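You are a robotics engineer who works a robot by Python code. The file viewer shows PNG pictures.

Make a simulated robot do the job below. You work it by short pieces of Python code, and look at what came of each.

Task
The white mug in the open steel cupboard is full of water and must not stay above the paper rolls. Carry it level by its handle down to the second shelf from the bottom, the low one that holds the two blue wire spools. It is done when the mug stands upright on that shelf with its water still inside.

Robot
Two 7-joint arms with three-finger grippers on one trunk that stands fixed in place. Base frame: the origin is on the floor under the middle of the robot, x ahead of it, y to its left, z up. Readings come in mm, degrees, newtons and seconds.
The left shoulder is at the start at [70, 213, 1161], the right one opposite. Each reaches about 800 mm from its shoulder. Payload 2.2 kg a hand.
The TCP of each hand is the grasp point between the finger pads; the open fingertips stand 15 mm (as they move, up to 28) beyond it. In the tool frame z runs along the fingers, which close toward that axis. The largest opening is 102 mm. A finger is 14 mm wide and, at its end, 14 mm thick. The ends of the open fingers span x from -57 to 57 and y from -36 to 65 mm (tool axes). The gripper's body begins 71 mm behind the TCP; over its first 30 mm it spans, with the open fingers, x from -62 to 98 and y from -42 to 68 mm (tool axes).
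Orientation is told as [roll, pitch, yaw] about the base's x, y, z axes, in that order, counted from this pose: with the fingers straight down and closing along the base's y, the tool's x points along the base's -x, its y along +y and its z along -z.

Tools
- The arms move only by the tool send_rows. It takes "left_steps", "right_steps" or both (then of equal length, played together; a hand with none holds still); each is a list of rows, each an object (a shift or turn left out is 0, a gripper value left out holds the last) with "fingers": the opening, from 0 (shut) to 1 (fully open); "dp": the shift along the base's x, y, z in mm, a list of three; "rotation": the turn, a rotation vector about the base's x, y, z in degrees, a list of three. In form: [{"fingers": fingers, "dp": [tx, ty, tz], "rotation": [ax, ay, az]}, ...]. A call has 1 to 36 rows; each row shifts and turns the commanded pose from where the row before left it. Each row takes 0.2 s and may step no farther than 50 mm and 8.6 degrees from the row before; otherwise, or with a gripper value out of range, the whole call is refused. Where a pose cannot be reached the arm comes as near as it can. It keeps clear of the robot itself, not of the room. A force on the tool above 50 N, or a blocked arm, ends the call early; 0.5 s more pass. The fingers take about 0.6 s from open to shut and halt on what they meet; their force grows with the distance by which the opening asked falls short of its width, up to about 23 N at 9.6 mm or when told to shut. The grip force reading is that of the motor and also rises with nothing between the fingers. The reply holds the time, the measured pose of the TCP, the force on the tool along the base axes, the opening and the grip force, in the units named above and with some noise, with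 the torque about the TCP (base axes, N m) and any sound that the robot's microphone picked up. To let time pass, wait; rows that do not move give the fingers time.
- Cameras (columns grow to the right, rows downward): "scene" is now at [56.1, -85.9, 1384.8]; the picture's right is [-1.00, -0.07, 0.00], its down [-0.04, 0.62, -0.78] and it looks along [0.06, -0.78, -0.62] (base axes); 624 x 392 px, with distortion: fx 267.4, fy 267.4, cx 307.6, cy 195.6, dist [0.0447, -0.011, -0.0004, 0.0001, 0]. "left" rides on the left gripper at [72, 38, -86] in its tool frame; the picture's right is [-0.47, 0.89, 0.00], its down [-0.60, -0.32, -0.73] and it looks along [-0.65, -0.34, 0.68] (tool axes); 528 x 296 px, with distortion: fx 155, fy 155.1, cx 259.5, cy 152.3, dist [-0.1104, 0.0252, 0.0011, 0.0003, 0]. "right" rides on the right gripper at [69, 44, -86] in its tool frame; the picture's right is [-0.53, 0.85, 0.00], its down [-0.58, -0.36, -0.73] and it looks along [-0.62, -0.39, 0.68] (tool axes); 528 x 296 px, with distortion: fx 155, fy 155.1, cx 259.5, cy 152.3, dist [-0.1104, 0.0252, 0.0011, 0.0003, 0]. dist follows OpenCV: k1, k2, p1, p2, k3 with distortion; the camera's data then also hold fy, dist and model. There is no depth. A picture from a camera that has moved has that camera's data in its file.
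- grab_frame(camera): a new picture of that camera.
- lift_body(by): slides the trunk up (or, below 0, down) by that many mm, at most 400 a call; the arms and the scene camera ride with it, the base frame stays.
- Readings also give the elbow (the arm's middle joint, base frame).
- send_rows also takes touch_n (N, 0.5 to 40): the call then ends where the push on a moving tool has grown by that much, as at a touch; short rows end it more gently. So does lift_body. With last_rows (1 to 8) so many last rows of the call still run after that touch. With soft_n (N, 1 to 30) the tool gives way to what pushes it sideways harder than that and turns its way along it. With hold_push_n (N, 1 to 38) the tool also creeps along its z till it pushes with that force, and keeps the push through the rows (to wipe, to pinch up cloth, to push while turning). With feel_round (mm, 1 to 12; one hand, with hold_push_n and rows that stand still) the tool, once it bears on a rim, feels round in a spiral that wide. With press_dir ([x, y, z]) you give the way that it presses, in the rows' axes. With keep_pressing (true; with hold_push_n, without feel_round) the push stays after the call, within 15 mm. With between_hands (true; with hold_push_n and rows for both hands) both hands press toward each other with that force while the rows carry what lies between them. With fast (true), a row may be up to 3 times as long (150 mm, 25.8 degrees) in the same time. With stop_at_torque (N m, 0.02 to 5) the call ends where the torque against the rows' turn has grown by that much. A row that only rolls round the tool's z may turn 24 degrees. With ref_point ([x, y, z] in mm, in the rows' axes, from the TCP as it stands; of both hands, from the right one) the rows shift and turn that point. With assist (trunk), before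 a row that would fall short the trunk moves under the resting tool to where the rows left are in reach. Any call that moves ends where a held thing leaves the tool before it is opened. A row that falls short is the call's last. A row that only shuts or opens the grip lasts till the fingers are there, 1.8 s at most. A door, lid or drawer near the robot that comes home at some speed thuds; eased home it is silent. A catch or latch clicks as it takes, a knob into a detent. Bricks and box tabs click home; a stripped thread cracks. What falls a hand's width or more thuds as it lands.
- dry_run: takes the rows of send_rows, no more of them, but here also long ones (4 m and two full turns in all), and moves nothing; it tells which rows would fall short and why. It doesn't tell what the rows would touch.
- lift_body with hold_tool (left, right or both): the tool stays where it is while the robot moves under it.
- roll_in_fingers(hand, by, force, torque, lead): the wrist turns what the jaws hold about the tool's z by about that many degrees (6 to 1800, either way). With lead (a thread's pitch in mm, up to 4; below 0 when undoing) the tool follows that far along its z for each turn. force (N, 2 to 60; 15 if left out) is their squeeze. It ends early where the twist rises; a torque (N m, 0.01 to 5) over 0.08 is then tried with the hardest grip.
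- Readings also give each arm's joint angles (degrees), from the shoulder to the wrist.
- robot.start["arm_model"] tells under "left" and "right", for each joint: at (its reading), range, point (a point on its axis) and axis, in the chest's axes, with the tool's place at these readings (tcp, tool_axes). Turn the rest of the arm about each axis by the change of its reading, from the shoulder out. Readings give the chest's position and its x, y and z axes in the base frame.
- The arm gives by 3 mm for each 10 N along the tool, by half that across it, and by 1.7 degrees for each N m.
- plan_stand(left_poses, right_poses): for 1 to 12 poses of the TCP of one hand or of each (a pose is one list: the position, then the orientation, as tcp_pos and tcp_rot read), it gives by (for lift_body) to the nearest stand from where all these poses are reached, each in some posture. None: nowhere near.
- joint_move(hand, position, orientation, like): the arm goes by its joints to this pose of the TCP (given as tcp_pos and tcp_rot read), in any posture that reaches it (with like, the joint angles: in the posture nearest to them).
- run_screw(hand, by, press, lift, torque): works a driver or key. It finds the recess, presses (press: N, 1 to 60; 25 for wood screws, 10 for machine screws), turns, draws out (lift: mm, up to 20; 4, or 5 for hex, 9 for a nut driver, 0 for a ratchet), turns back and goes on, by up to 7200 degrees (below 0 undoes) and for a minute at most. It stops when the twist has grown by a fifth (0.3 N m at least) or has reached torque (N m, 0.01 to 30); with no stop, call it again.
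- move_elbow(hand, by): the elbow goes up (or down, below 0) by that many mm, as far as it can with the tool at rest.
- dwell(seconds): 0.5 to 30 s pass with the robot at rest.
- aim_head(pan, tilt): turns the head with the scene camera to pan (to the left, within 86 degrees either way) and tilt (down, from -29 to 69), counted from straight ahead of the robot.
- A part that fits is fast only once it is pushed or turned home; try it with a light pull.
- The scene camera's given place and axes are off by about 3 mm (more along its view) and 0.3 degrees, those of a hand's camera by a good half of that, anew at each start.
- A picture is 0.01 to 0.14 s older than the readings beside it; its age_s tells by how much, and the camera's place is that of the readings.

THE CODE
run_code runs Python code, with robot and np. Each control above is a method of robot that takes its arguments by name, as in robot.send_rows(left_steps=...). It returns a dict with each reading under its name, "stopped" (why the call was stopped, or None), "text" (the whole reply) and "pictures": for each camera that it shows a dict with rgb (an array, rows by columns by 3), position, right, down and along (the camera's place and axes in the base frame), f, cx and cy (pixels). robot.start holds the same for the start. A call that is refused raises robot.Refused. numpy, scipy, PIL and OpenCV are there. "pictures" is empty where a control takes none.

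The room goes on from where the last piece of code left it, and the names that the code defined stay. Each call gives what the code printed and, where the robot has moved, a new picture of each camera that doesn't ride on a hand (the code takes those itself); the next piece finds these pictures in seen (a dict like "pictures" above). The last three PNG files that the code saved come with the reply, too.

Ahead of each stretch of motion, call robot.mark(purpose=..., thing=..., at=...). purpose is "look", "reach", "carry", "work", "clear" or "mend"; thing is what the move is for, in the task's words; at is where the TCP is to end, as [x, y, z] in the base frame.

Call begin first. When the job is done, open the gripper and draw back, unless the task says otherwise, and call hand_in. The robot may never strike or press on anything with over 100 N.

Request:
begin()

```text
The code runs in /workdir/runs/start0.
time: 0.0
left_tcp_pos: [411.5, -42.2, 1311.1]
left_tcp_rot: [-0.1, -0.1, 0.1]
left_ft_force: [0.5, 0.7, -0.1]
left_torque: [0.01, 0.01, -0.03]
left_width: 99.9
left_finger_force: 0.1
left_joint angles: [140.9, -7.0, -100.2, 42.7, -41.9, 115.2, -123.6]
left_elbow: [261.6, 145.6, 1387.7]
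right_tcp_pos: [76.1, -475.5, 1310.7]
right_tcp_rot: [0.0, 0.0, 0.0]
right_ft_force: [-0.1, -0.3, 0.4]
right_torque: [0.02, 0.02, -0.01]
right_width: 99.4
right_finger_force: 0.0
right_joint angles: [147.1, 4.0, 51.3, 91.0, 28.6, 106.2, 54.0]
right_elbow: [216.7, -257.2, 1422.5]
trunk travel left (down, up): [-698.0, 242.0]
chest position: [0.5, 0.1, 1161.5]
chest axes: [[1.0, -0.0002, 0.0], [0.0002, 1.0, 0.0], [0.0, 0.0, 1.0]]
head pan, tilt: [-85.9, 38.3]
at 0 s; pictures: scene
```

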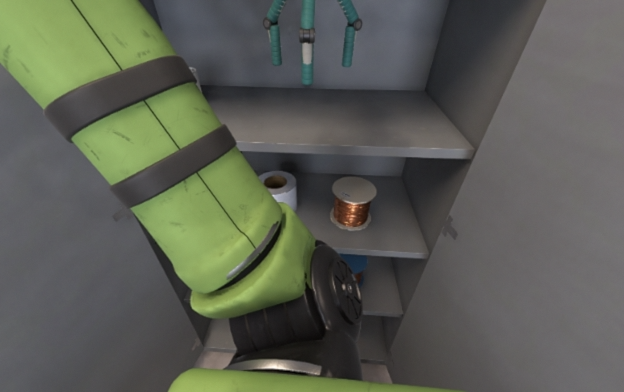

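```python
from PIL import Image
import json
print({k:v for k,v in robot.start.items() if k not in('pictures',)})
def save(p,name,s=2):
    im=Image.fromarray(p['rgb']); im=im.resize((im.width*s,im.height*s),Image.LANCZOS); im.save(name)
P={}
for c in ['scene','left','right']:
    r=robot.grab_frame(camera=c); p=r['pictures'][c]; P[c]=p
    save(p,c+'.png',2)
    print(c,{k:v for k,v in p.items() if k!='rgb'})
```

```text
{'stopped': None, 'text': 'time: 0.0\nleft_tcp_pos: [411.5, -42.2, 1311.1]\nleft_tcp_rot: [-0.1, -0.1, 0.1]\nleft_ft_force: [0.5, 0.7, -0.1]\nleft_torque: [0.01, 0.01, -0.03]\nleft_width: 99.9\nleft_finger_force: 0.1\nleft_joint angles: [140.9, -7.0, -100.2, 42.7, -41.9, 115.2, -123.6]\nleft_elbow: [261.6, 145.6, 1387.7]\nright_tcp_pos: [76.1, -475.5, 1310.7]\nright_tcp_rot: [0.0, 0.0, 0.0]\nright_ft_force: [-0.1, -0.3, 0.4]\nright_torque: [0.02, 0.02, -0.01]\nright_width: 99.4\nright_finger_force: 0.0\nright_joint angles: [147.1, 4.0, 51.3, 91.0, 28.6, 106.2, 54.0]\nright_elbow: [216.7, -257.2, 1422.5]\ntrunk travel left (down, up): [-698.0, 242.0]\nchest position: [0.5, 0.1, 1161.5]\nchest axes: [[1.0, -0.0002, 0.0], [0.0002, 1.0, 0.0], [0.0, 0.0, 1.0]]\nhead pan, tilt: [-85.9, 38.3]', 'time': 0.0, 'left_tcp_pos': [411.5, -42.2, 1311.1], 'left_tcp_rot': [-0.1, -0.1, 0.1], 'left_ft_force': [0.5, 0.7, -0.1], 'left_torque': [0.01, 0.01, -0.03], 'left_width': 99.9, 'left_finger_force': 0.1, 'left_joint angles': [140.9, -7.0, -100.2, 42.7, -41.9, 115.2, -123.6], 'left_elbow': [261.6, 145.6, 1387.7], 'right_tcp_pos': [76.1, -475.5, 1310.7], 'right_tcp_rot': [0.0, 0.0, 0.0], 'right_ft_force': [-0.1, -0.3, 0.4], 'right_torque': [0.02, 0.02, -0.01], 'right_width': 99.4, 'right_finger_force': 0.0, 'right_joint angles': [147.1, 4.0, 51.3, 91.0, 28.6, 106.2, 54.0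], 'right_elbow': [216.7, -257.2, 1422.5], 'trunk travel left (down, up)': [-698.0, 242.0], 'chest position': [0.5, 0.1, 1161.5], 'chest axes': [[1.0, -0.0002, 0.0], [0.0002, 1.0, 0.0], [0.0, 0.0, 1.0]], 'head pan, tilt': [-85.9, 38.3], 'arm_model': {'left': {'at': [140.9, -7.01, -100.22, 42.69, -41.9, 115.16, -123.63], 'range': [[-66.0, 170.0], [-23.0, 147.0], [-147.0, 147.0], [2.0, 144.0], [-164.0, 164.0], [-115.0, 115.0], [-172.0, 172.0]], 'point': [[70.0, 146.2, 0.0], [70.0, 213.3, 0.0], [126.6, 202.2, 69.7], [260.6, 148.4, 226.4], [316.2, 99.7, 283.8], [411.2, -42.7, 364.7], [411.3, -42.8, 309.7]], 'axis': [[0.0, -1.0, 0.0], [-0.7761, 0.0, 0.6306], [-0.6259, 0.122, -0.7703], [0.7774, 0.1762, -0.6038], [-0.5021, 0.752, -0.4271], [0.8316, 0.5553, 0.0], [-0.0012, 0.0017, 1.0]], 'slides': [False, False, False, False, False, False, False], 'tcp': [411.5, -43.1, 151.2], 'tool_axes': [[-1.0, -0.0018, -0.0012], [-0.0018, 1.0, -0.0017], [0.0012, -0.0017, -1.0]]}, 'right': {'at': [147.13, 4.02, 51.28, 90.97, 28.64, 106.19, 54.01], 'range': [[-66.0, 170.0], [-23.0, 147.0], [-147.0, 147.0], [2.0, 144.0], [-164.0, 164.0], [-115.0, 115.0], [-172.0, 172.0]], 'point': [[70.0, -146.2, 0.0], [70.0, -213.3, 0.0], [119.0, -219.6, 75.8], [217.4, -256.8, 261.1], [182.4, -328.4, 310.2], [75.6, -475.5, 363.1], [75.6, -475.5, 308.1]], 'axis': [[0.0, -1.0, 0.0], [0.8399, 0.0, -0.5428], [0.5415, -0.0701, 0.8378], [0.6314, -0.624, -0.4603], [-0.5642, -0.7769, 0.2794], [0.8092, -0.5876, 0.0], [-0.0003, -0.0005, -1.0]], 'slides': [False, False, False, False, False, False, False], 'tcp': [75.5, -475.6, 149.6], 'tool_axes': [[-1.0, -0.0001, 0.0003], [-0.0001, 1.0, -0.0005], [-0.0003, -0.0005, -1.0]]}}}
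scene {'position': array([  56.1,  -85.9, 1384.8]), 'right': array([-0.9975, -0.0705,  0.    ]), 'down': array([-0.0437,  0.6184, -0.7846]), 'along': array([ 0.0553, -0.7827, -0.62  ]), 'f': 267.4, 'cx': 307.6, 'cy': 195.6, 'fy': 267.4, 'dist': array([ 0.0447, -0.011 , -0.0004,  0.0001,  0.    ]), 'model': 'radial', 'age_s': 0.04}
left {'position': array([ 338.5,   -5.1, 1398.7]), 'right': array([0.4639, 0.8859, 0.0015]), 'down': array([ 0.6033, -0.3172,  0.7316]), 'along': array([ 0.6486, -0.3385, -0.6816]), 'f': 155.0, 'cx': 259.5, 'cy': 152.3, 'fy': 155.1, 'dist': array([-0.1104,  0.0252,  0.0011,  0.0003,  0.    ]), 'model': 'radial', 'age_s': 0.027}
right {'position': array([   5.8, -432.2, 1395.7]), 'right': array([ 0.5354,  0.8446, -0.001 ]), 'down': array([ 0.5768, -0.3648,  0.7309]), 'along': array([ 0.617 , -0.3919, -0.6825]), 'f': 155.0, 'cx': 259.5, 'cy': 152.3, 'fy': 155.1, 'dist': array([-0.1104,  0.0252,  0.0011,  0.0003,  0.    ]), 'model': 'radial', 'age_s': 0.032}
at 0 s; pictures: scene.png, left.png, right.png
```

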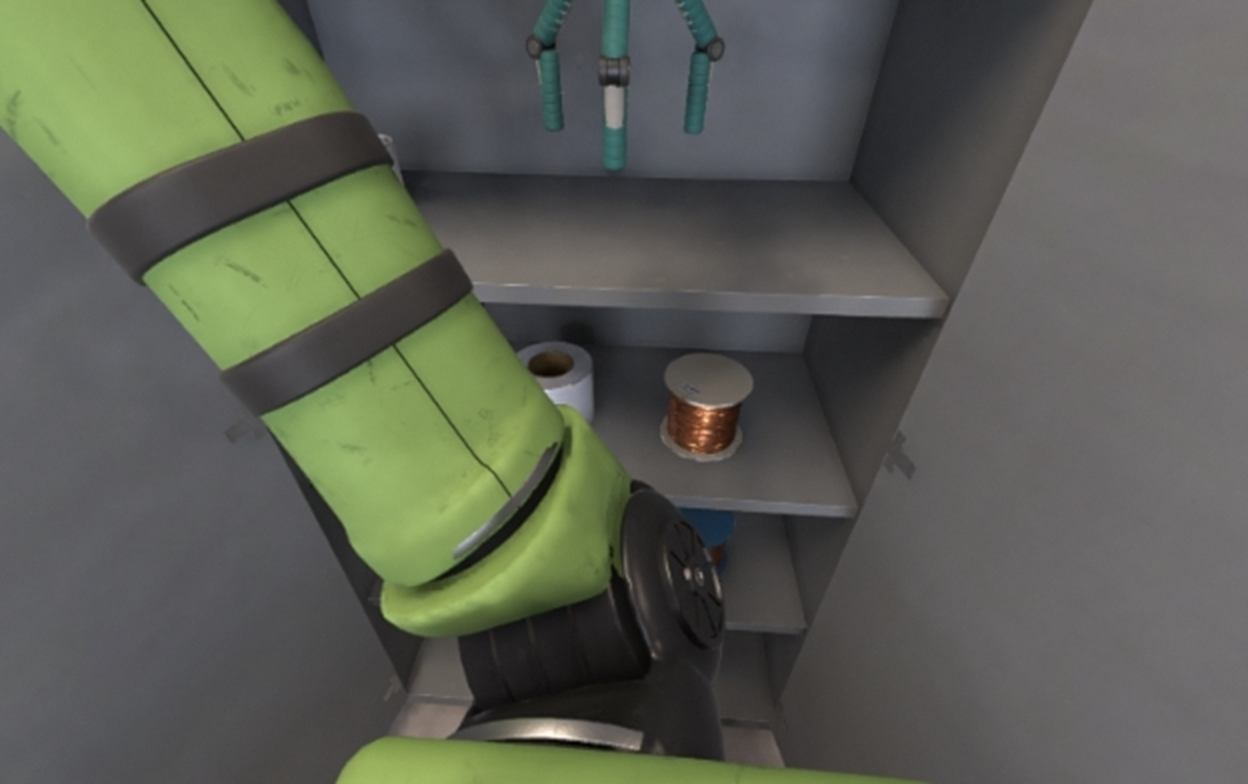

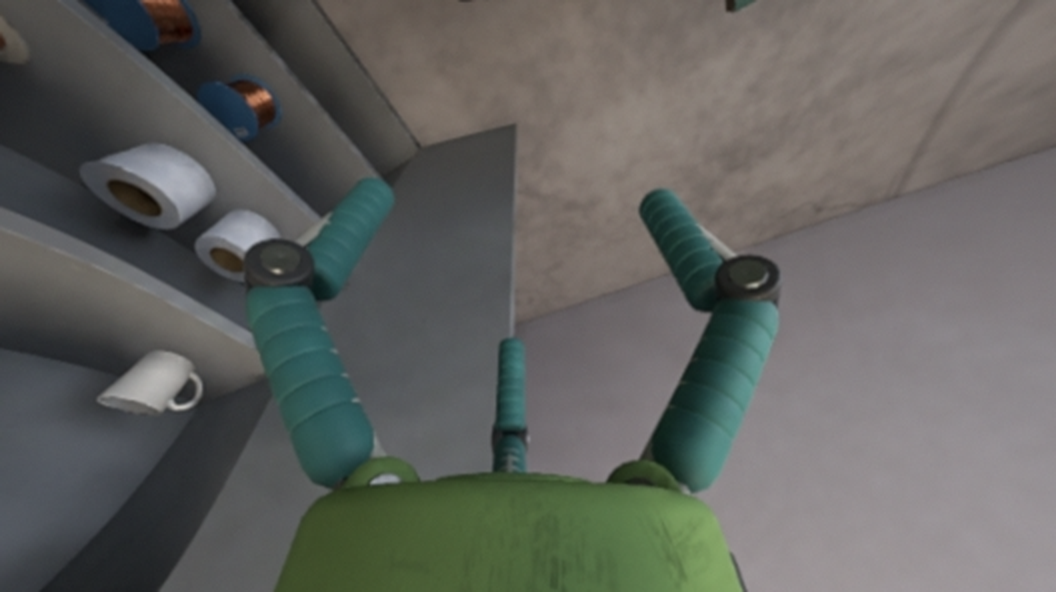

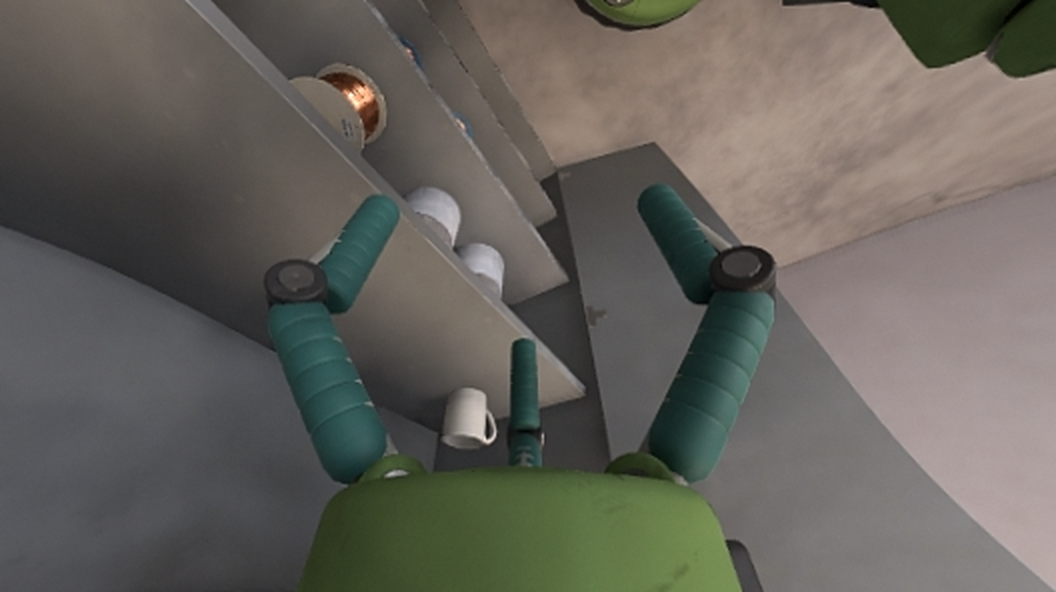

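```python
import cv2
from PIL import ImageDraw
from scipy.spatial.transform import Rotation as Rot
def K(p): return np.array([[p['f'],0,p['cx']],[0,p['fy'],p['cy']],[0,0,1.]])
def ray(p,u,v):
    n=cv2.undistortPointsIter(np.array([[[u,v]]],float),K(p),np.array(p['dist'],float),None,None,(cv2.TERM_CRITERIA_COUNT|cv2.TERM_CRITERIA_EPS,100,1e-9))[0,0]
    d=n[0]*np.array(p['right'])+n[1]*np.array(p['down'])+np.array(p['along'])
    return np.array(p['position'],float),d/np.linalg.norm(d)
def proj(p,X):
    X=np.atleast_2d(X).astype(float)-p['position']
    C=np.stack([X@p['right'],X@p['down'],X@p['along']],1)
    uv,_=cv2.projectPoints(C,np.zeros(3),np.zeros(3),K(p),np.array(p['dist'],float))
    return uv[:,0]
def tri(*obs):
    A=np.zeros((3,3));b=np.zeros(3);R=[]
    for p,u,v in obs:
        o,d=ray(p,u,v);M=np.eye(3)-np.outer(d,d);A+=M;b+=M@o;R.append((o,M))
    X=np.linalg.solve(A,b)
    return X.round(1),[round(float(np.linalg.norm(M@(X-o))),1) for o,M in R]
def onplane(p,u,v,ax,val):
    o,d=ray(p,u,v);return (o+d*(val-o[ax])/d[ax]).round(1)
def crop(p,box,name,s=8,pts=None,step=10):
    x0,y0,x1,y1=box
    im=Image.fromarray(p['rgb']).crop(box).resize(((x1-x0)*s,(y1-y0)*s),Image.BICUBIC)
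    d=ImageDraw.Draw(im)
    for x in range((x0+step-1)//step*step,x1,step):
        X=(x-x0+.5)*s; d.line([(X,0),(X,8)],fill='yellow'); d.text((X+2,8),str(x),fill='yellow')
    for y in range((y0+step-1)//step*step,y1,step):
        Y=(y-y0+.5)*s; d.line([(0,Y),(8,Y)],fill='yellow'); d.text((10,Y-5),str(y),fill='yellow')
    for x in range((x0+step-1)//step*step,x1,step):
        for y in range((y0+step-1)//step*step,y1,step):
            X=(x-x0+.5)*s;Y=(y-y0+.5)*s; d.point([(X,Y),(X+1,Y),(X,Y+1),(X+1,Y+1)],fill='yellow')
    if pts is not None:
        for u,v in pts:
            X=(u-x0+.5)*s;Y=(v-y0+.5)*s; d.ellipse([X-1.5,Y-1.5,X+1.5,Y+1.5],fill='red')
    im.save(name)
crop(P['left'],(30,150,150,230),'a.png',10)
crop(P['right'],(200,160,320,240),'b.png',10)
crop(P['right'],(190,20,350,170),'c.png',7)
```

```text
at 0 s; pictures: a.png, b.png, c.png
```

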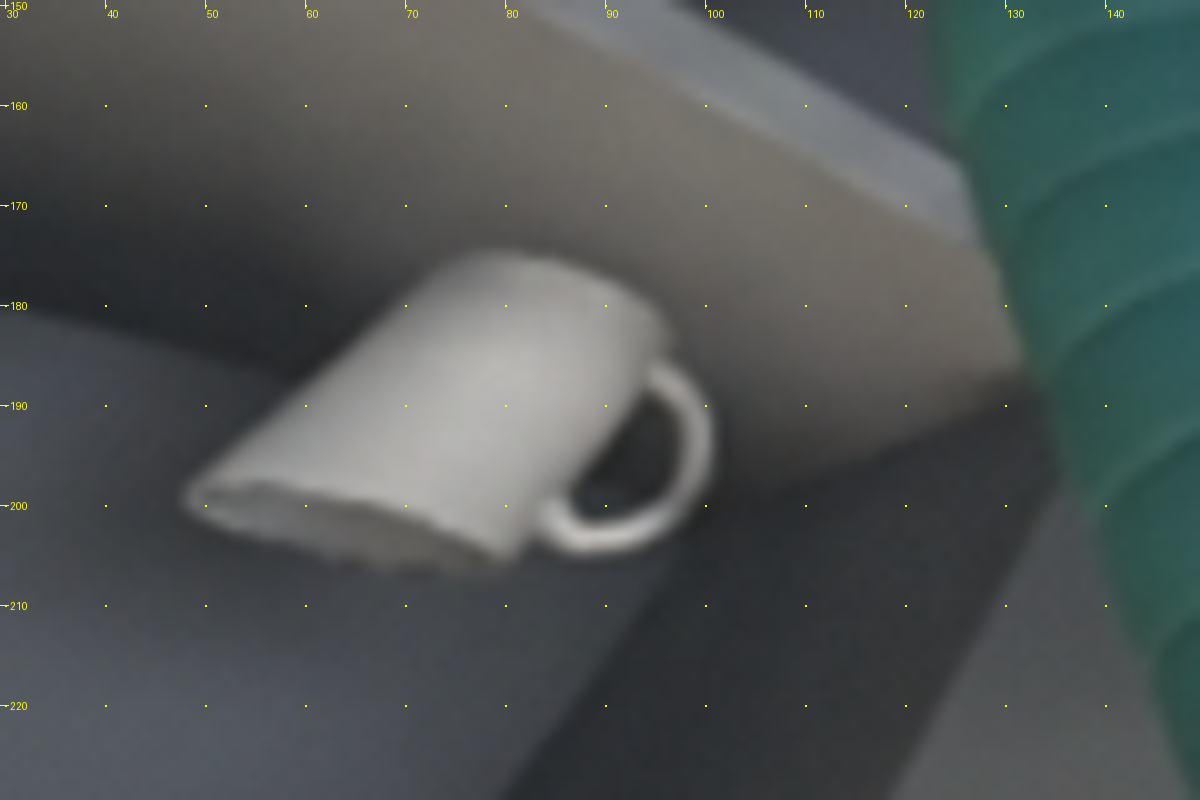

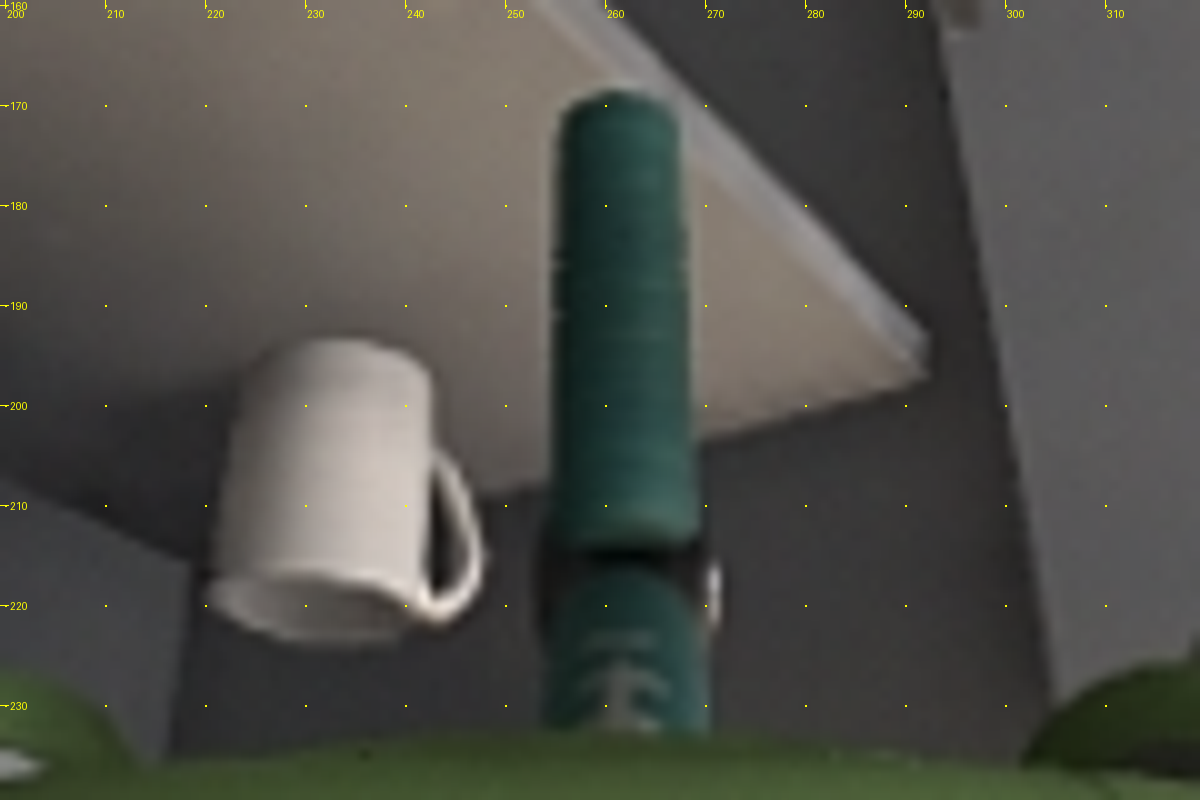

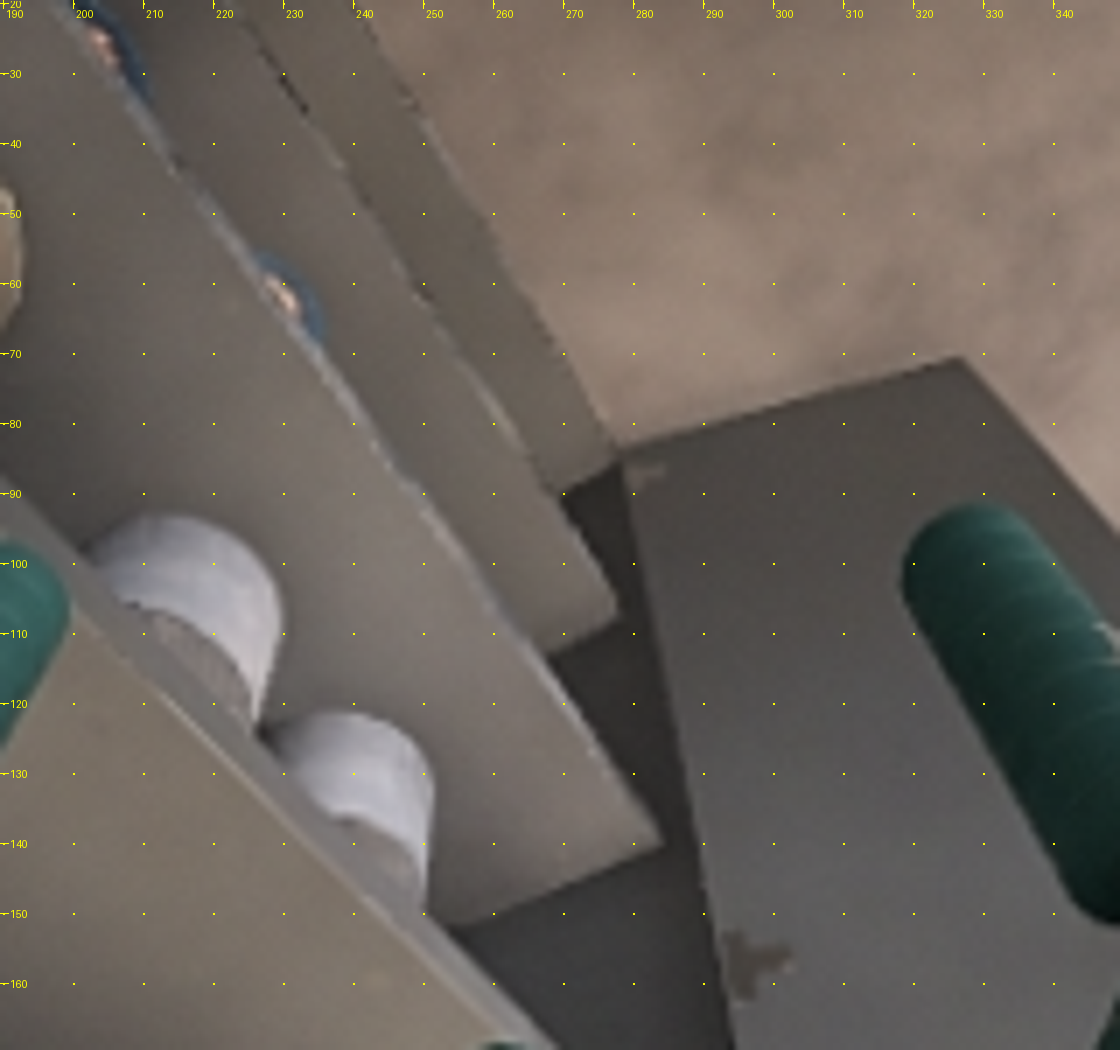

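```python
S,L,R=P['scene'],P['left'],P['right']
print('rim centre',tri((L,64.5,202),(R,232,220)))
print('handle out',tri((L,98,199),(R,247.5,214)))
print('handle top',tri((L,88,203.5),(R,243.5,221)))
print('door bottom outer',tri((L,257.5,62),(R,327,70.5)))
print('door bottom hinge',tri((L,210,74),(R,278,84),(S,203.5,349)))
print('shelf back left',tri((L,99,201),(R,218.5,216)))
crop(L,(0,0,220,150),'a.png',6)
crop(S,(300,60,500,270),'b.png',5)
crop(S,(170,230,450,392),'c.png',5)
```

```text
rim centre (array([ 434.7, -823. , 1199.5]), [0.1, 0.1])
handle out (array([ 505.3, -806.8, 1159.3]), [2.4, 2.4])
handle top (array([ 489.7, -812.8, 1187.2]), [1.3, 1.3])
door bottom outer (array([ 664.1, -191.2,   72.6]), [0.8, 0.8])
door bottom hinge (array([ 564. , -593.1,   60.2]), [4.9, 3.1, 5.7])
shelf back left (array([  562.9, -1036.4,  1102.1]), [1.5, 1.5])
at 0 s; pictures: a.png, b.png, c.png
```

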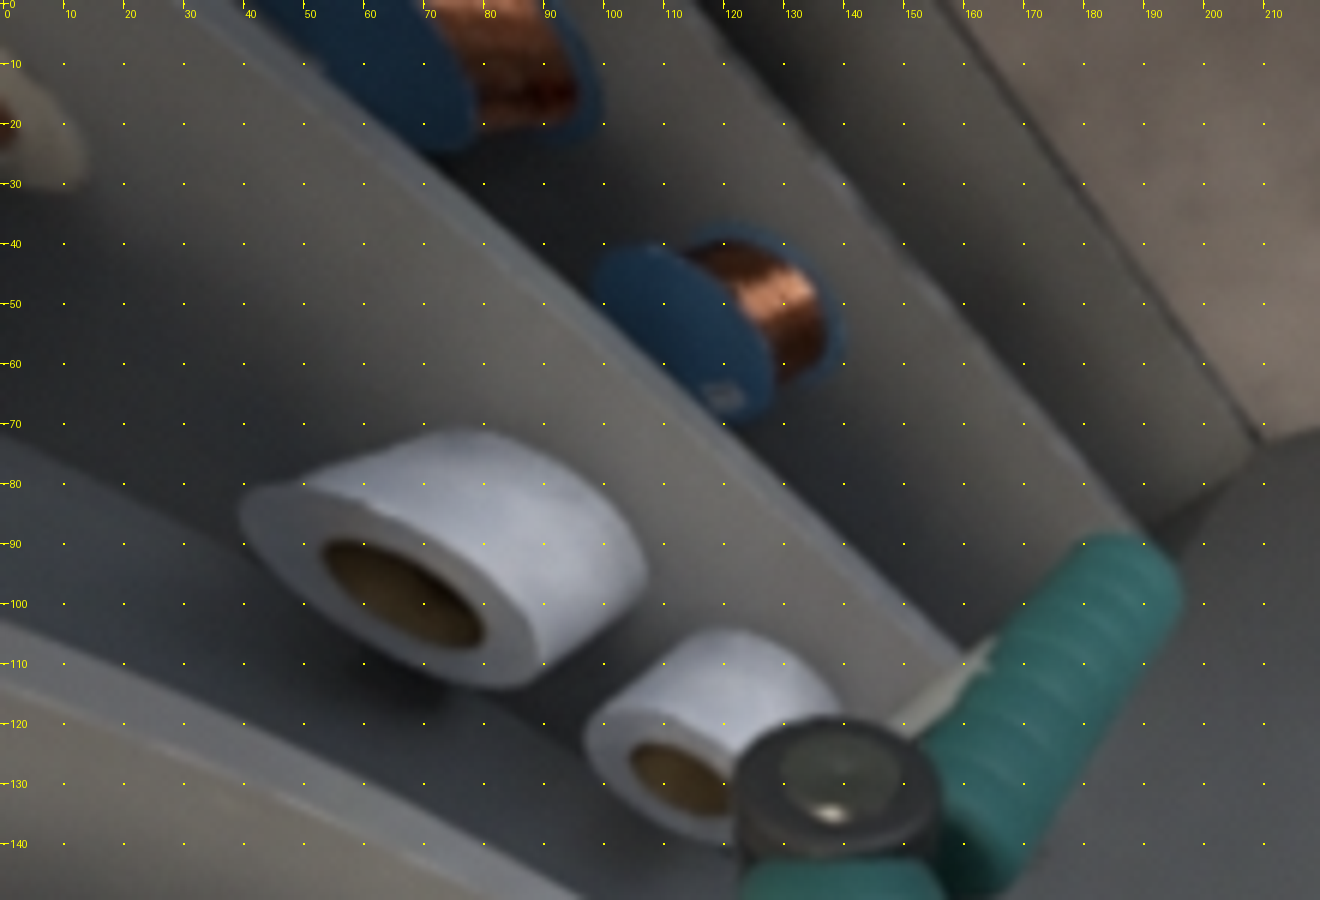

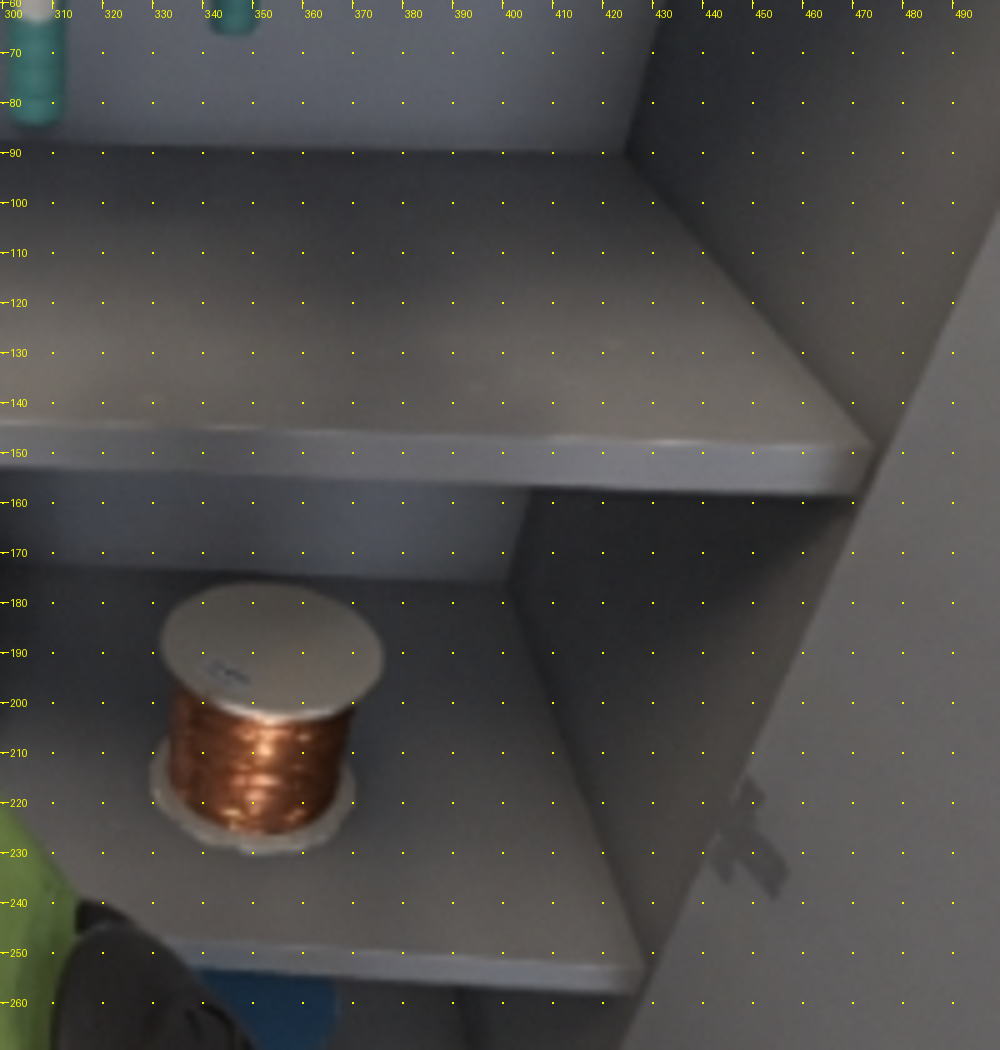

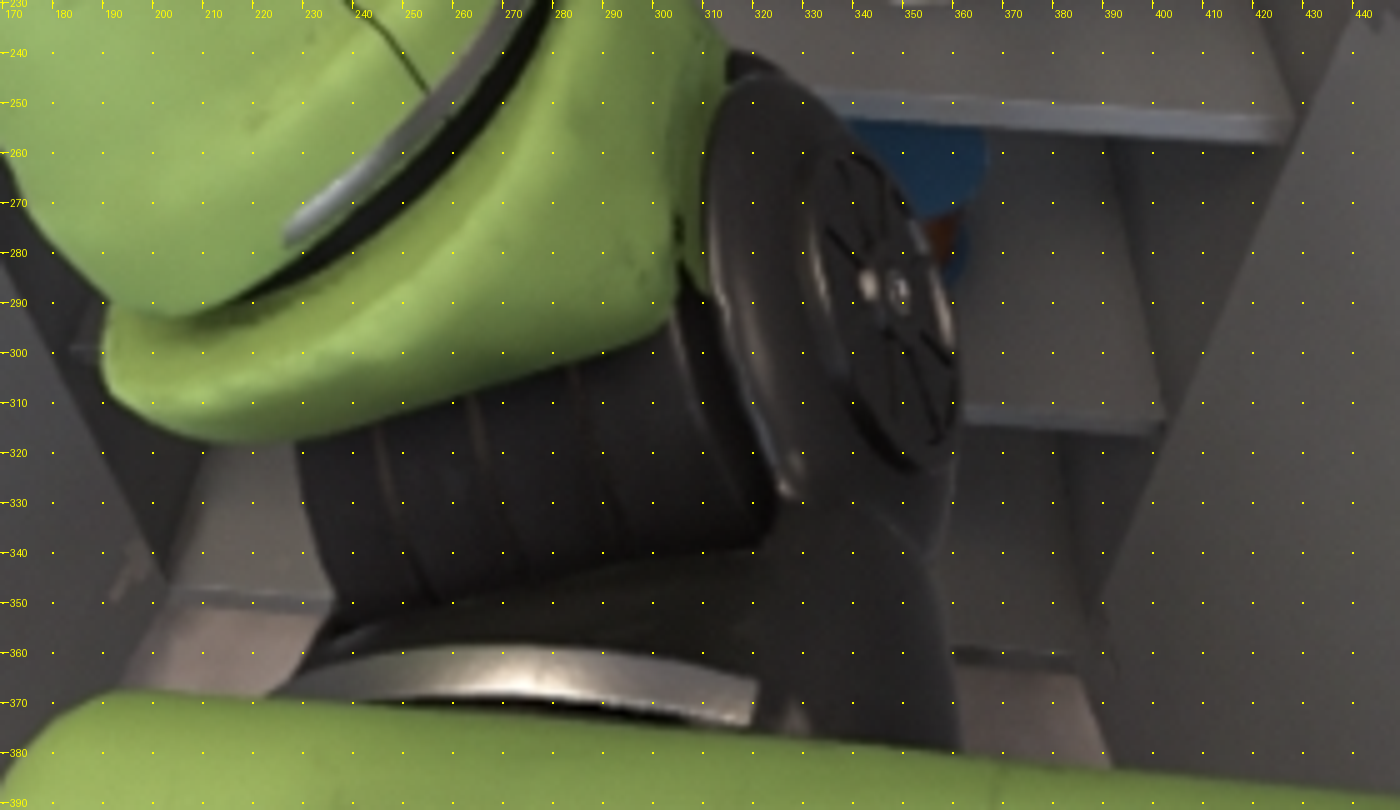

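```python
from scipy.optimize import least_squares
def fitline(obs):
    # line along x at (y,z)
    def res(q):
        out=[]
        for p,u,v in obs:
            o,d=ray(p,u,v); n=np.cross(d,[1,0,0]);n/=np.linalg.norm(n)
            out.append(n@(np.array([0,q[0],q[1]])-o))
        return out
    r=least_squares(res,[-600,800]); print(r.x.round(1),np.round(r.fun,1))
    for p,u,v in obs: print('   ',onplane(p,u,v,2,r.x[1]))
print('mug shelf');fitline([(S,474,148.5),(S,305,144),(R,292,197),(R,254,160),(L,83,150),(L,126,175)])
print('roll shelf');fitline([(S,428,253),(S,340,248),(R,283.5,140.5),(R,249,90),(L,33,0),(L,158,112)])
print('spool shelf');fitline([(S,402,313.5),(S,365,311),(R,277,107.5),(R,248,60),(L,137,30),(L,186,87)])
print('bottom');fitline([(S,205,347.5),(S,385,361),(R,277.5,85),(R,248,35),(L,157,0),(L,209,73)])
print(onplane(S,424.5,90,2,1100))
print('spool base',[onplane(L,u,v,2,420) for u,v in [(140,55),(120,36.5),(133,64.5),(100,17),(93,23)]])
print('spool base',[onplane(R,u,v,2,420) for u,v in [(236,68),(233,60),(227,55.5),(211,33),(206,22)]])
print('spool top',[onplane(L,u,v,2,520) for u,v in [(128,62),(113,55),(105,40),(121,70),(98,47)]])
print('right door bottom', onplane(S,384,365,2,70),onplane(S,392,383,2,70))
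```

```text
mug shelf
[-631.1 1103.1] [ 1.1  1.8  0.  -0.3  0.8 -3.4]
    [-262.6 -628.7 1103.1]
    [ 100.2 -627.3 1103.1]
    [ 566.3 -631.  1103.1]
    [ 289.6 -631.4 1103.1]
    [ 355.6 -629.2 1103.1]
    [ 499.9 -639.2 1103.1]
roll shelf
[-632.2  752.4] [-1.7 -1.3 -2.6  2.8  6.5 -3.6]
    [-264.2 -634.5  752.4]
    [  -4.3 -633.9  752.4]
    [ 577.3 -635.   752.4]
    [ 230.9 -629.3  752.4]
    [  18.2 -623.3  752.4]
    [ 456.2 -637.3  752.4]
spool shelf
[-638.3  398.7] [ 0.7  1.9 -3.9  3.5 -0.4 -1.7]
    [-263.3 -637.5  398.7]
    [-125.  -636.2  398.7]
    [ 572.7 -642.3  398.7]
    [ 196.6 -634.8  398.7]
    [ 110.9 -638.8  398.7]
    [ 489.6 -640.3  398.7]
bottom
[-609.5   23. ] [-4.6 -5.6  1.   0.5  7.8  1.1]
    [ 580.  -614.5   23. ]
    [-260.4 -615.5   23. ]
    [ 583.9 -608.5   23. ]
    [ 122.3 -609.    23. ]
    [  -5.4 -601.    23. ]
    [ 554.9 -608.3   23. ]
[ -267.6 -1039.9  1100. ]
spool base [array([ 199.3, -723.2,  420. ]), array([  84.9, -736.1,  420. ]), array([ 208.7, -810.8,  420. ]), array([  -6.3, -740.7,  420. ]), array([ -12.2, -800. ,  420. ])]
spool base [array([ 190.4, -716.5,  420. ]), array([ 144.9, -703.2,  420. ]), array([ 106.7, -716.5,  420. ]), array([ -27.7, -715.1,  420. ]), array([ -78.4, -702.4,  420. ])]
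spool top [array([ 199.3, -740.9,  520. ]), array([ 136.5, -779. ,  520. ]), array([  81. , -743.4,  520. ]), array([ 202.1, -818.4,  520. ]), array([  78., -809.,  520.])]
right door bottom [-242.6 -581.2   70. ] [-265.  -517.1   70. ]
at 0 s; pictures: none, as the robot has not moved
```

```python
def avg(c,n=8):
    ps=[robot.grab_frame(camera=c)['pictures'][c] for _ in range(n)]
    p=dict(ps[0]); p['rgb']=np.mean([q['rgb'].astype(float) for q in ps],0).round().astype(np.uint8)
    for k in('position','right','down','along'): p[k]=np.mean([q[k] for q in ps],0)
    return p
S0,L0,R0=avg('scene'),avg('left'),avg('right')
def mugpts(cx,cy,z0,Rr,H,th,a=32,b=30,zc=None,n=40):
    t=np.linspace(0,2*np.pi,n,endpoint=False)
    top=np.c_[cx+Rr*np.cos(t),cy+Rr*np.sin(t),np.full(n,z0+H)]
    bot=top.copy();bot[:,2]=z0
    s=np.linspace(-np.pi/2,np.pi/2,15); zc=z0+H*.52 if zc is None else zc
    r=Rr+a*np.cos(s);th=np.radians(th)
    h=np.c_[cx+r*np.cos(th),cy+r*np.sin(th),zc+b*np.sin(s)]
    return np.r_[top,bot,h]
M=mugpts(435,-823,1102,40,98,15)
crop(L0,(40,165,110,215),'a.png',16,proj(L0,M),5)
crop(R0,(205,185,265,230),'b.png',16,proj(R0,M),5)
crop(S0,(160,50,230,110),'c.png',14,proj(S0,M),5)
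print(onplane(L0,20,295,1,-1038), onplane(L0,80,295,1,-610))
```

```text
[  569.7 -1038.   1414.1] [ 559.8 -610.  1422.4]
at 0 s; pictures: a.png, b.png, c.png
```

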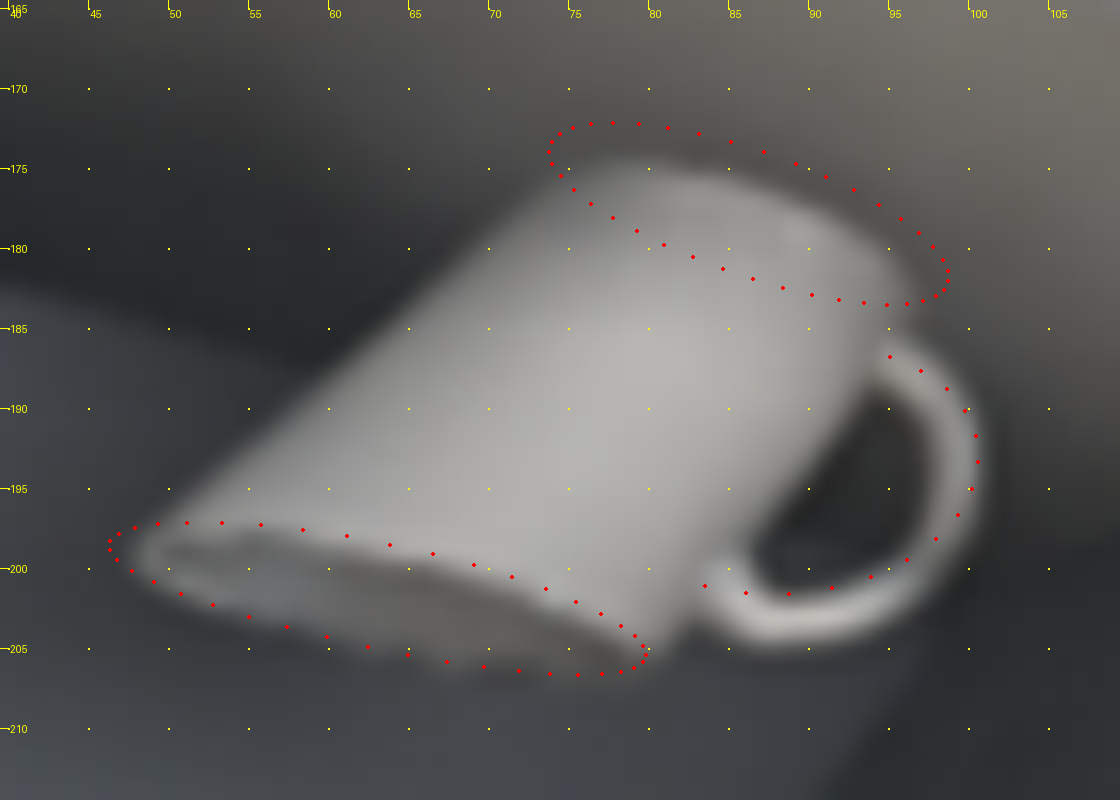

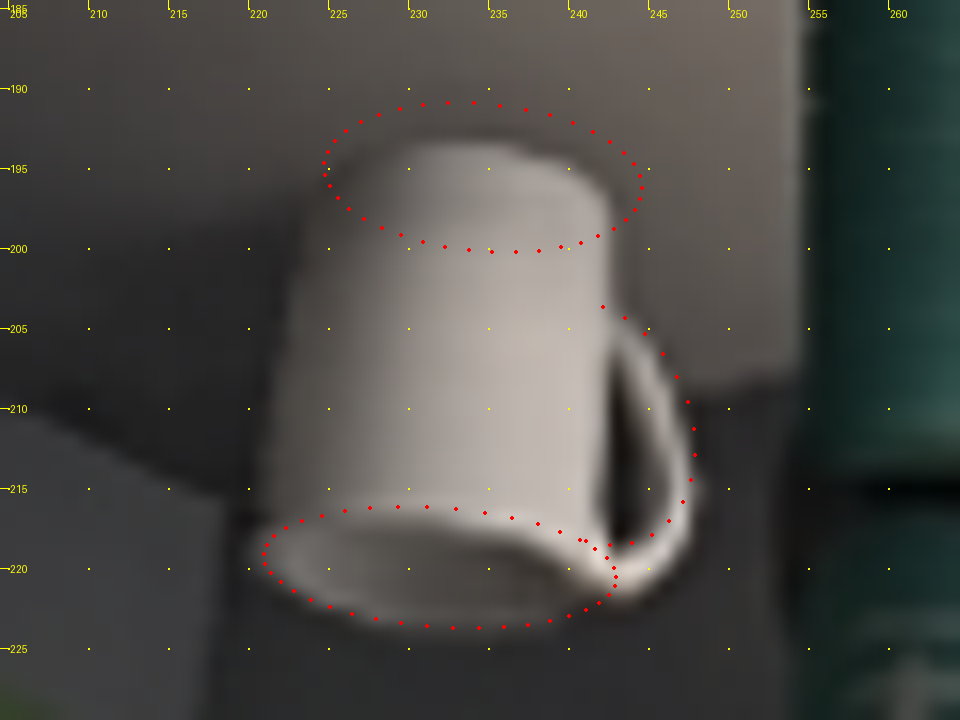

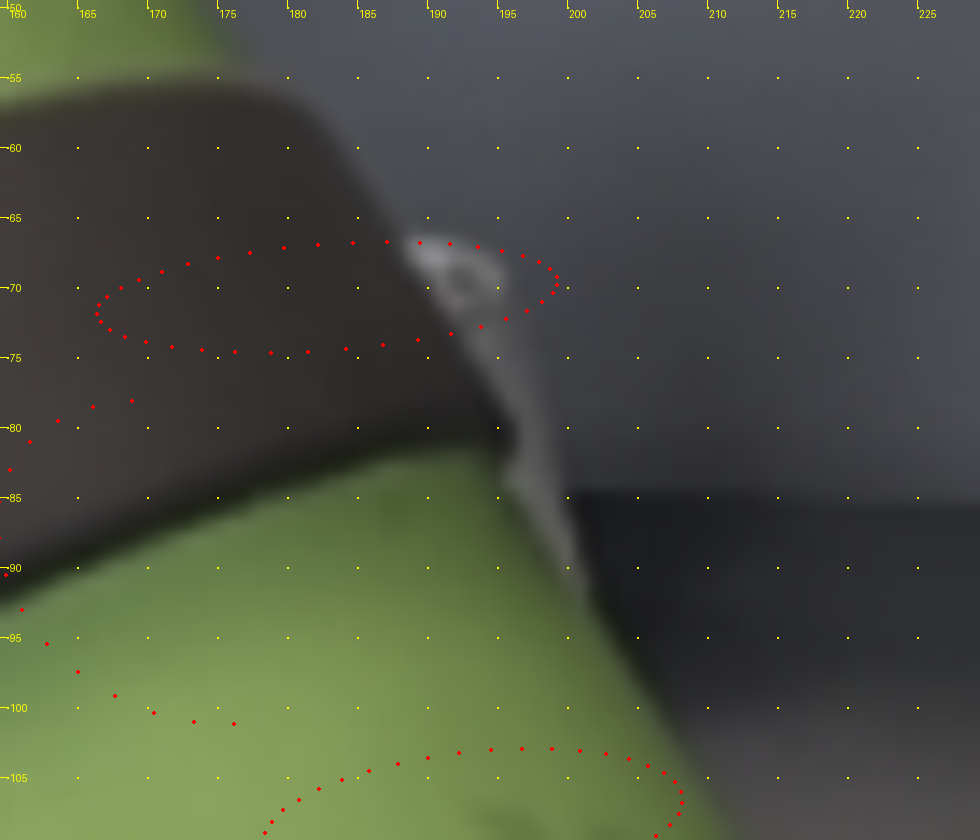

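```python
AM=robot.start['arm_model']['right']
q0=np.array(AM['at']);rng=np.array(AM['range'])
def fk(q,chest=np.array([0.5,0.1,1161.5])):
    Rm=np.eye(3);t=np.zeros(3);pts=[]
    for i in range(7):
        p=np.array(AM['point'][i]);a=np.array(AM['axis'][i]);a=a/np.linalg.norm(a)
        pts.append(Rm@p+t+chest)
        Ri=Rot.from_rotvec(a*np.radians(q[i]-q0[i])).as_matrix()
        t=t+Rm@(p-Ri@p);Rm=Rm@Ri
    return Rm@np.array(AM['tcp'])+t+chest,Rm@np.array(AM['tool_axes']).T,np.array(pts)
Rb=np.diag([-1.,1,-1])
def toolR(yaw,pitch):
    y,p=np.radians([yaw,pitch])
    z=np.array([np.cos(y)*np.cos(p),np.sin(y)*np.cos(p),-np.sin(p)])
    x=np.array([np.cos(y)*np.sin(p),np.sin(y)*np.sin(p),np.cos(p)])
    return np.c_[x,np.cross(z,x),z]
def rpy(Rt): return Rot.from_matrix(Rt@Rb.T).as_euler('xyz',degrees=True)
def fromrpy(e): return Rot.from_euler('xyz',e,degrees=True).as_matrix()@Rb
def ik(pos,Rt,qi,w=0.01,ez=None,chest=np.array([0.5,0.1,1161.5])):
    def res(q):
        p,Rm,pts=fk(q,chest)
        r=np.r_[p-pos,300*Rot.from_matrix(Rm@Rt.T).as_rotvec(),w*(q-qi)]
        if ez is not None: r=np.r_[r,0.05*(pts[3][2]-ez)]
        return r
    r=least_squares(res,np.clip(qi,rng[:,0]+.1,rng[:,1]-.1),bounds=(rng[:,0],rng[:,1]))
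    return r.x,np.linalg.norm(r.fun[:6])
np.set_printoptions(suppress=True,precision=1,linewidth=160)
Rg=toolR(-75,12);G=np.array([508,-803,1160.]);print(rpy(Rg))
rs=np.random.RandomState(0)
for back in(0,130,270):
    pos=G-Rg[:,2]*back;print('back',back,pos)
    for ez in(1400,1250,1100,950):
        seenq=[]
        for k in range(8):
            q,e=ik(pos,Rg,q0 if k==0 else rs.uniform(rng[:,0],rng[:,1]),0.001,ez)
            if e<1 and not any(np.abs(q-s).max()<15 for s in seenq):
                seenq.append(q);print('  ',ez,q,fk(q)[2][3])
```

```text
[  0.  78. 105.]
back 0 [ 508. -803. 1160.]
   1400 [126.4  35.1 147.   51.9 -99.2  26.2 116.2] [ 276.1 -399.4 1283.3]
   1400 [ 126.3   63.3 -147.    51.6 -144.    52.8   91. ] [ 205.2 -475.7 1230.5]
   1400 [ 126.3   63.4 -147.    51.7   36.   -52.8  -89. ] [ 205.1 -475.7 1230.5]
   1400 [ -51.3  141.7  -26.4   51.9 -105.4   30.1  114.4] [ 265.1 -410.2 1284.5]
   1400 [ 106.1   21.6  106.3   51.9 -164.    -7.  -130.8] [ 332.4 -349.9 1228.6]
   1250 [112.4  24.1 117.6  51.6 -46.2   9.1  98.4] [ 320.7 -359.4 1249.9]
   1250 [ 126.3   63.4 -147.    51.7   35.9  -52.8  -89. ] [ 205.1 -475.7 1230.4]
   1250 [112.4  24.1 117.7  51.6 133.4  -9.1 -81.3] [ 320.6 -359.4 1250.1]
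   1250 [ 105.9   21.7  106.1   51.7 -164.    -7.1 -130.5] [ 332.5 -350.1 1227.8]
   1100 [ 71.2  30.2  44.1  51.6 121.9  40.8  18.9] [ 314.2 -382.3 1100. ]
   1100 [ 60.5  55.4  -9.3  51.6 162.5  58.8  48.3] [ 236.7 -458.9 1100. ]
   1100 [-66.  111.7  59.4  51.7  25.6 -56.6 -96.9] [ 199.5 -484.2 1203. ]
   950 [ 62.1  41.8  19.5  52.  142.1  51.9  32.4] [ 276.2 -421.4 1083. ]
   950 [-66.  111.7  59.5  51.8  25.5 -56.7 -96.9] [ 199.2 -484.4 1202.9]
   950 [  62.    41.8   19.5   52.   -37.9  -51.9 -147.6] [ 276.1 -421.4 1083. ]
back 130 [ 475.1 -680.2 1187. ]
   1400 [ 115.    -5.3  105.9   91.8  164.     5.1 -100.3] [ 348.3 -213.  1282.4]
   1400 [ 147.5   74.4 -147.    91.7 -155.    85.    89.9] [ 142.5 -499.5 1229.5]
   1400 [147.6  19.5 147.   91.8  62.5 -40.9 -42.6] [ 240.6 -328.5 1384.1]
   1400 [ 147.5   74.5 -147.    91.7   25.   -85.1  -90.2] [ 142.4 -499.6 1229.5]
   1250 [107.7  -6.8  97.5  91.8 123.1  10.2 -51.8] [ 360.2 -205.9 1249.9]
   1250 [ 147.5   74.6 -147.    91.8   24.9  -85.1  -90.2] [ 142.  -499.8 1229. ]
   1250 [ 42.   55.1   0.4  91.7 164.   88.8  45.2] [ 207.2 -460.7 1052.6]
   1250 [-25.4 109.5  21.4  91.8  28.9 -82.8 -85.8] [ 142.1 -493.9 1250. ]
   1250 [ 117.5   -4.5  109.    91.8 -164.     5.1 -134.9] [ 343.4 -216.7 1293. ]
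   1100 [ 75.5  -0.1  59.7  91.8 118.2  42.6 -11.1] [ 366.2 -237.5 1100. ]
   1100 [ 41.8  55.1   0.5  91.8 164.   88.7  45.1] [ 207.  -460.6 1052.2]
   1100 [  46.2   68.8  -17.9   91.8   -2.5  -91.1 -120.2] [ 174.2 -491.2 1100. ]
   950 [ 49.   29.7  23.4  91.9 141.7  75.8  20.1] [ 281.1 -372.6 1013.1]
   950 [ -66.    99.9   75.2   91.9 -163.3   88.5   80.8] [ 145.7 -505.6 1187. ]
   950 [  48.9   29.7   23.3   91.9  -38.3  -75.8 -159.9] [ 281.  -372.6 1013. ]
back 270 [ 439.6 -547.9 1216.1]
   1400 [-11.  145.9  -4.3 116.2  58.6 -81.9 -56.3] [ 145.9 -384.1 1400. ]
   1250 [ 75.3 -23.   52.8 116.  107.5  47.8 -15.5] [ 352.1 -116.4 1105.5]
   1250 [ -30.1  108.9   40.1  116.2   31.1 -111.7  -85.5] [ 147.2 -492.6 1250.1]
   1250 [ 46.3  49.2  -6.6 116.  155.9 115.   37.7] [ 234.3 -439.5 1044.2]
   1250 [139.7 -23.  127.3 116.1  76.4 -16.  -23.1] [ 269.  -116.3 1368.8]
   1100 [ 74.1 -22.3  51.5 116.1 107.9  49.  -14.9] [ 351.9 -119.4 1100. ]
   1100 [ 74.1 -22.3  51.5 116.1 -72.1 -48.9 165.1] [ 351.9 -119.3 1100. ]
   1100 [ -49.5  104.3   63.6  116.1   24.  -115.   -92.8] [ 154.5 -499.1 1216.5]
   1100 [ 130.5   75.7 -116.3  116.1 -156.   115.    87.2] [ 154.6 -499.  1216.5]
   1100 [  46.2   48.9   -6.4  116.1  -24.5 -115.  -142.6] [ 235.1 -438.4 1043.2]
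   950 [ 48.9  17.6  14.8 116.2 129.3  94.1   9.9] [ 303.7 -311.6  995. ]
at 0 s; pictures: none, as the robot has not moved
```

```python
pre=G-Rg[:,2]*200
q1,e=ik(pre,Rg,np.array([49,20,18,105,135,85,15.]),0.001,960);print(pre,q1,e)
for s in np.linspace(0,1,11):
    p,Rm,pts=fk(q0+(q1-q0)*s);print(round(s,1),p,Rm[:,2].round(2).tolist(),'elbow',pts[3],'wrist',pts[5])
def rows_to(p0,R0_,p1,R1,n,f0=None,f1=None,via=None):
    t=np.linspace(0,1,n+1);s=t*t*(3-2*t)
    rv=Rot.from_matrix(R1@R0_.T).as_rotvec(degrees=True)
    p0=np.array(p0,float);p1=np.array(p1,float)
    c=(p0+p1)/2 if via is None else np.array(via,float)
    pp=[(1-a)**2*p0+2*a*(1-a)*c+a*a*p1 for a in s]
    out=[]
    for i in range(n):
        r={'dp':(pp[i+1]-pp[i]).tolist(),'rotation':(rv*(s[i+1]-s[i])).tolist()}
        if f1 is not None: r['fingers']=float(f0+(f1-f0)*s[i+1])
        out.append(r)
    return out
st=robot.start
rows=rows_to(st['right_tcp_pos'],fromrpy(st['right_tcp_rot']),pre,Rg,24,1,.33)
print(robot.dry_run(right_steps=rows))
```

```text
[ 457.4 -614.  1201.6] [ 47.8  23.9  20.2 105.6 136.9  85.8  15.3] 0.10102868512538503
0.0 [  76.  -475.5 1311.1] [-0.0, -0.0, -1.0] elbow [ 217.9 -256.7 1422.6] wrist [  76.1 -475.4 1524.6]
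0.1 [ 109.9 -502.  1304.3] [-0.04, -0.13, -0.99] elbow [ 258.8 -266.1 1392.9] wrist [ 118.6 -474.8 1515.9]
0.2 [ 140.8 -529.3 1298.2] [-0.09, -0.27, -0.96] elbow [ 293.7 -275.3 1356.8] wrist [ 159.8 -472.7 1503.2]
0.3 [ 170.2 -556.4 1293.9] [-0.14, -0.41, -0.9] elbow [ 321.6 -284.4 1315.3] wrist [ 199.5 -469.1 1486.5]
0.4 [ 200.2 -581.6 1291.5] [-0.17, -0.55, -0.82] elbow [ 341.8 -293.4 1270. ] wrist [ 237.6 -464.1 1465.8]
0.5 [ 232.9 -603.6 1290.1] [-0.19, -0.68, -0.71] elbow [ 353.7 -302.3 1222.1] wrist [ 273.8 -457.9 1440.7]
0.6 [ 270.1 -620.7 1287.7] [-0.18, -0.8, -0.58] elbow [ 357.  -311.  1173.4] wrist [ 307.7 -450.5 1411. ]
0.7 [ 312.5 -631.4 1281.2] [-0.12, -0.89, -0.45] elbow [ 351.9 -319.6 1125.3] wrist [ 338.5 -442.1 1376.6]
0.8 [ 359.6 -634.3 1266.9] [-0.03, -0.94, -0.33] elbow [ 338.5 -328.  1079.3] wrist [ 365.4 -432.9 1337.4]
0.9 [ 409.2 -628.7 1241.3] [0.1, -0.96, -0.25] elbow [ 317.6 -336.3 1036.8] wrist [ 387.3 -422.9 1293.7]
1.0 [ 457.3 -614.  1201.5] [0.25, -0.94, -0.21] elbow [ 290.  -344.5  999. ] wrist [ 403.3 -412.3 1245.8]
{'stopped': None, 'text': "right hand would fall short: row 16, 17, 18, 19, 20, 21, 22, 23 (row 16: the arm would meet the robot's body; short by 21.0 mm and 6.0 degrees; another posture of the arm reaches the last pose; with assist the robot looks for a place from which the rows are in reach)", 'right hand would fall short': "row 16, 17, 18, 19, 20, 21, 22, 23 (row 16: the arm would meet the robot's body; short by 21.0 mm and 6.0 degrees; another posture of the arm reaches the last pose; with assist the robot looks for a place from which the rows are in reach)", 'pictures': {}}
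at 0 s; pictures: scene
```

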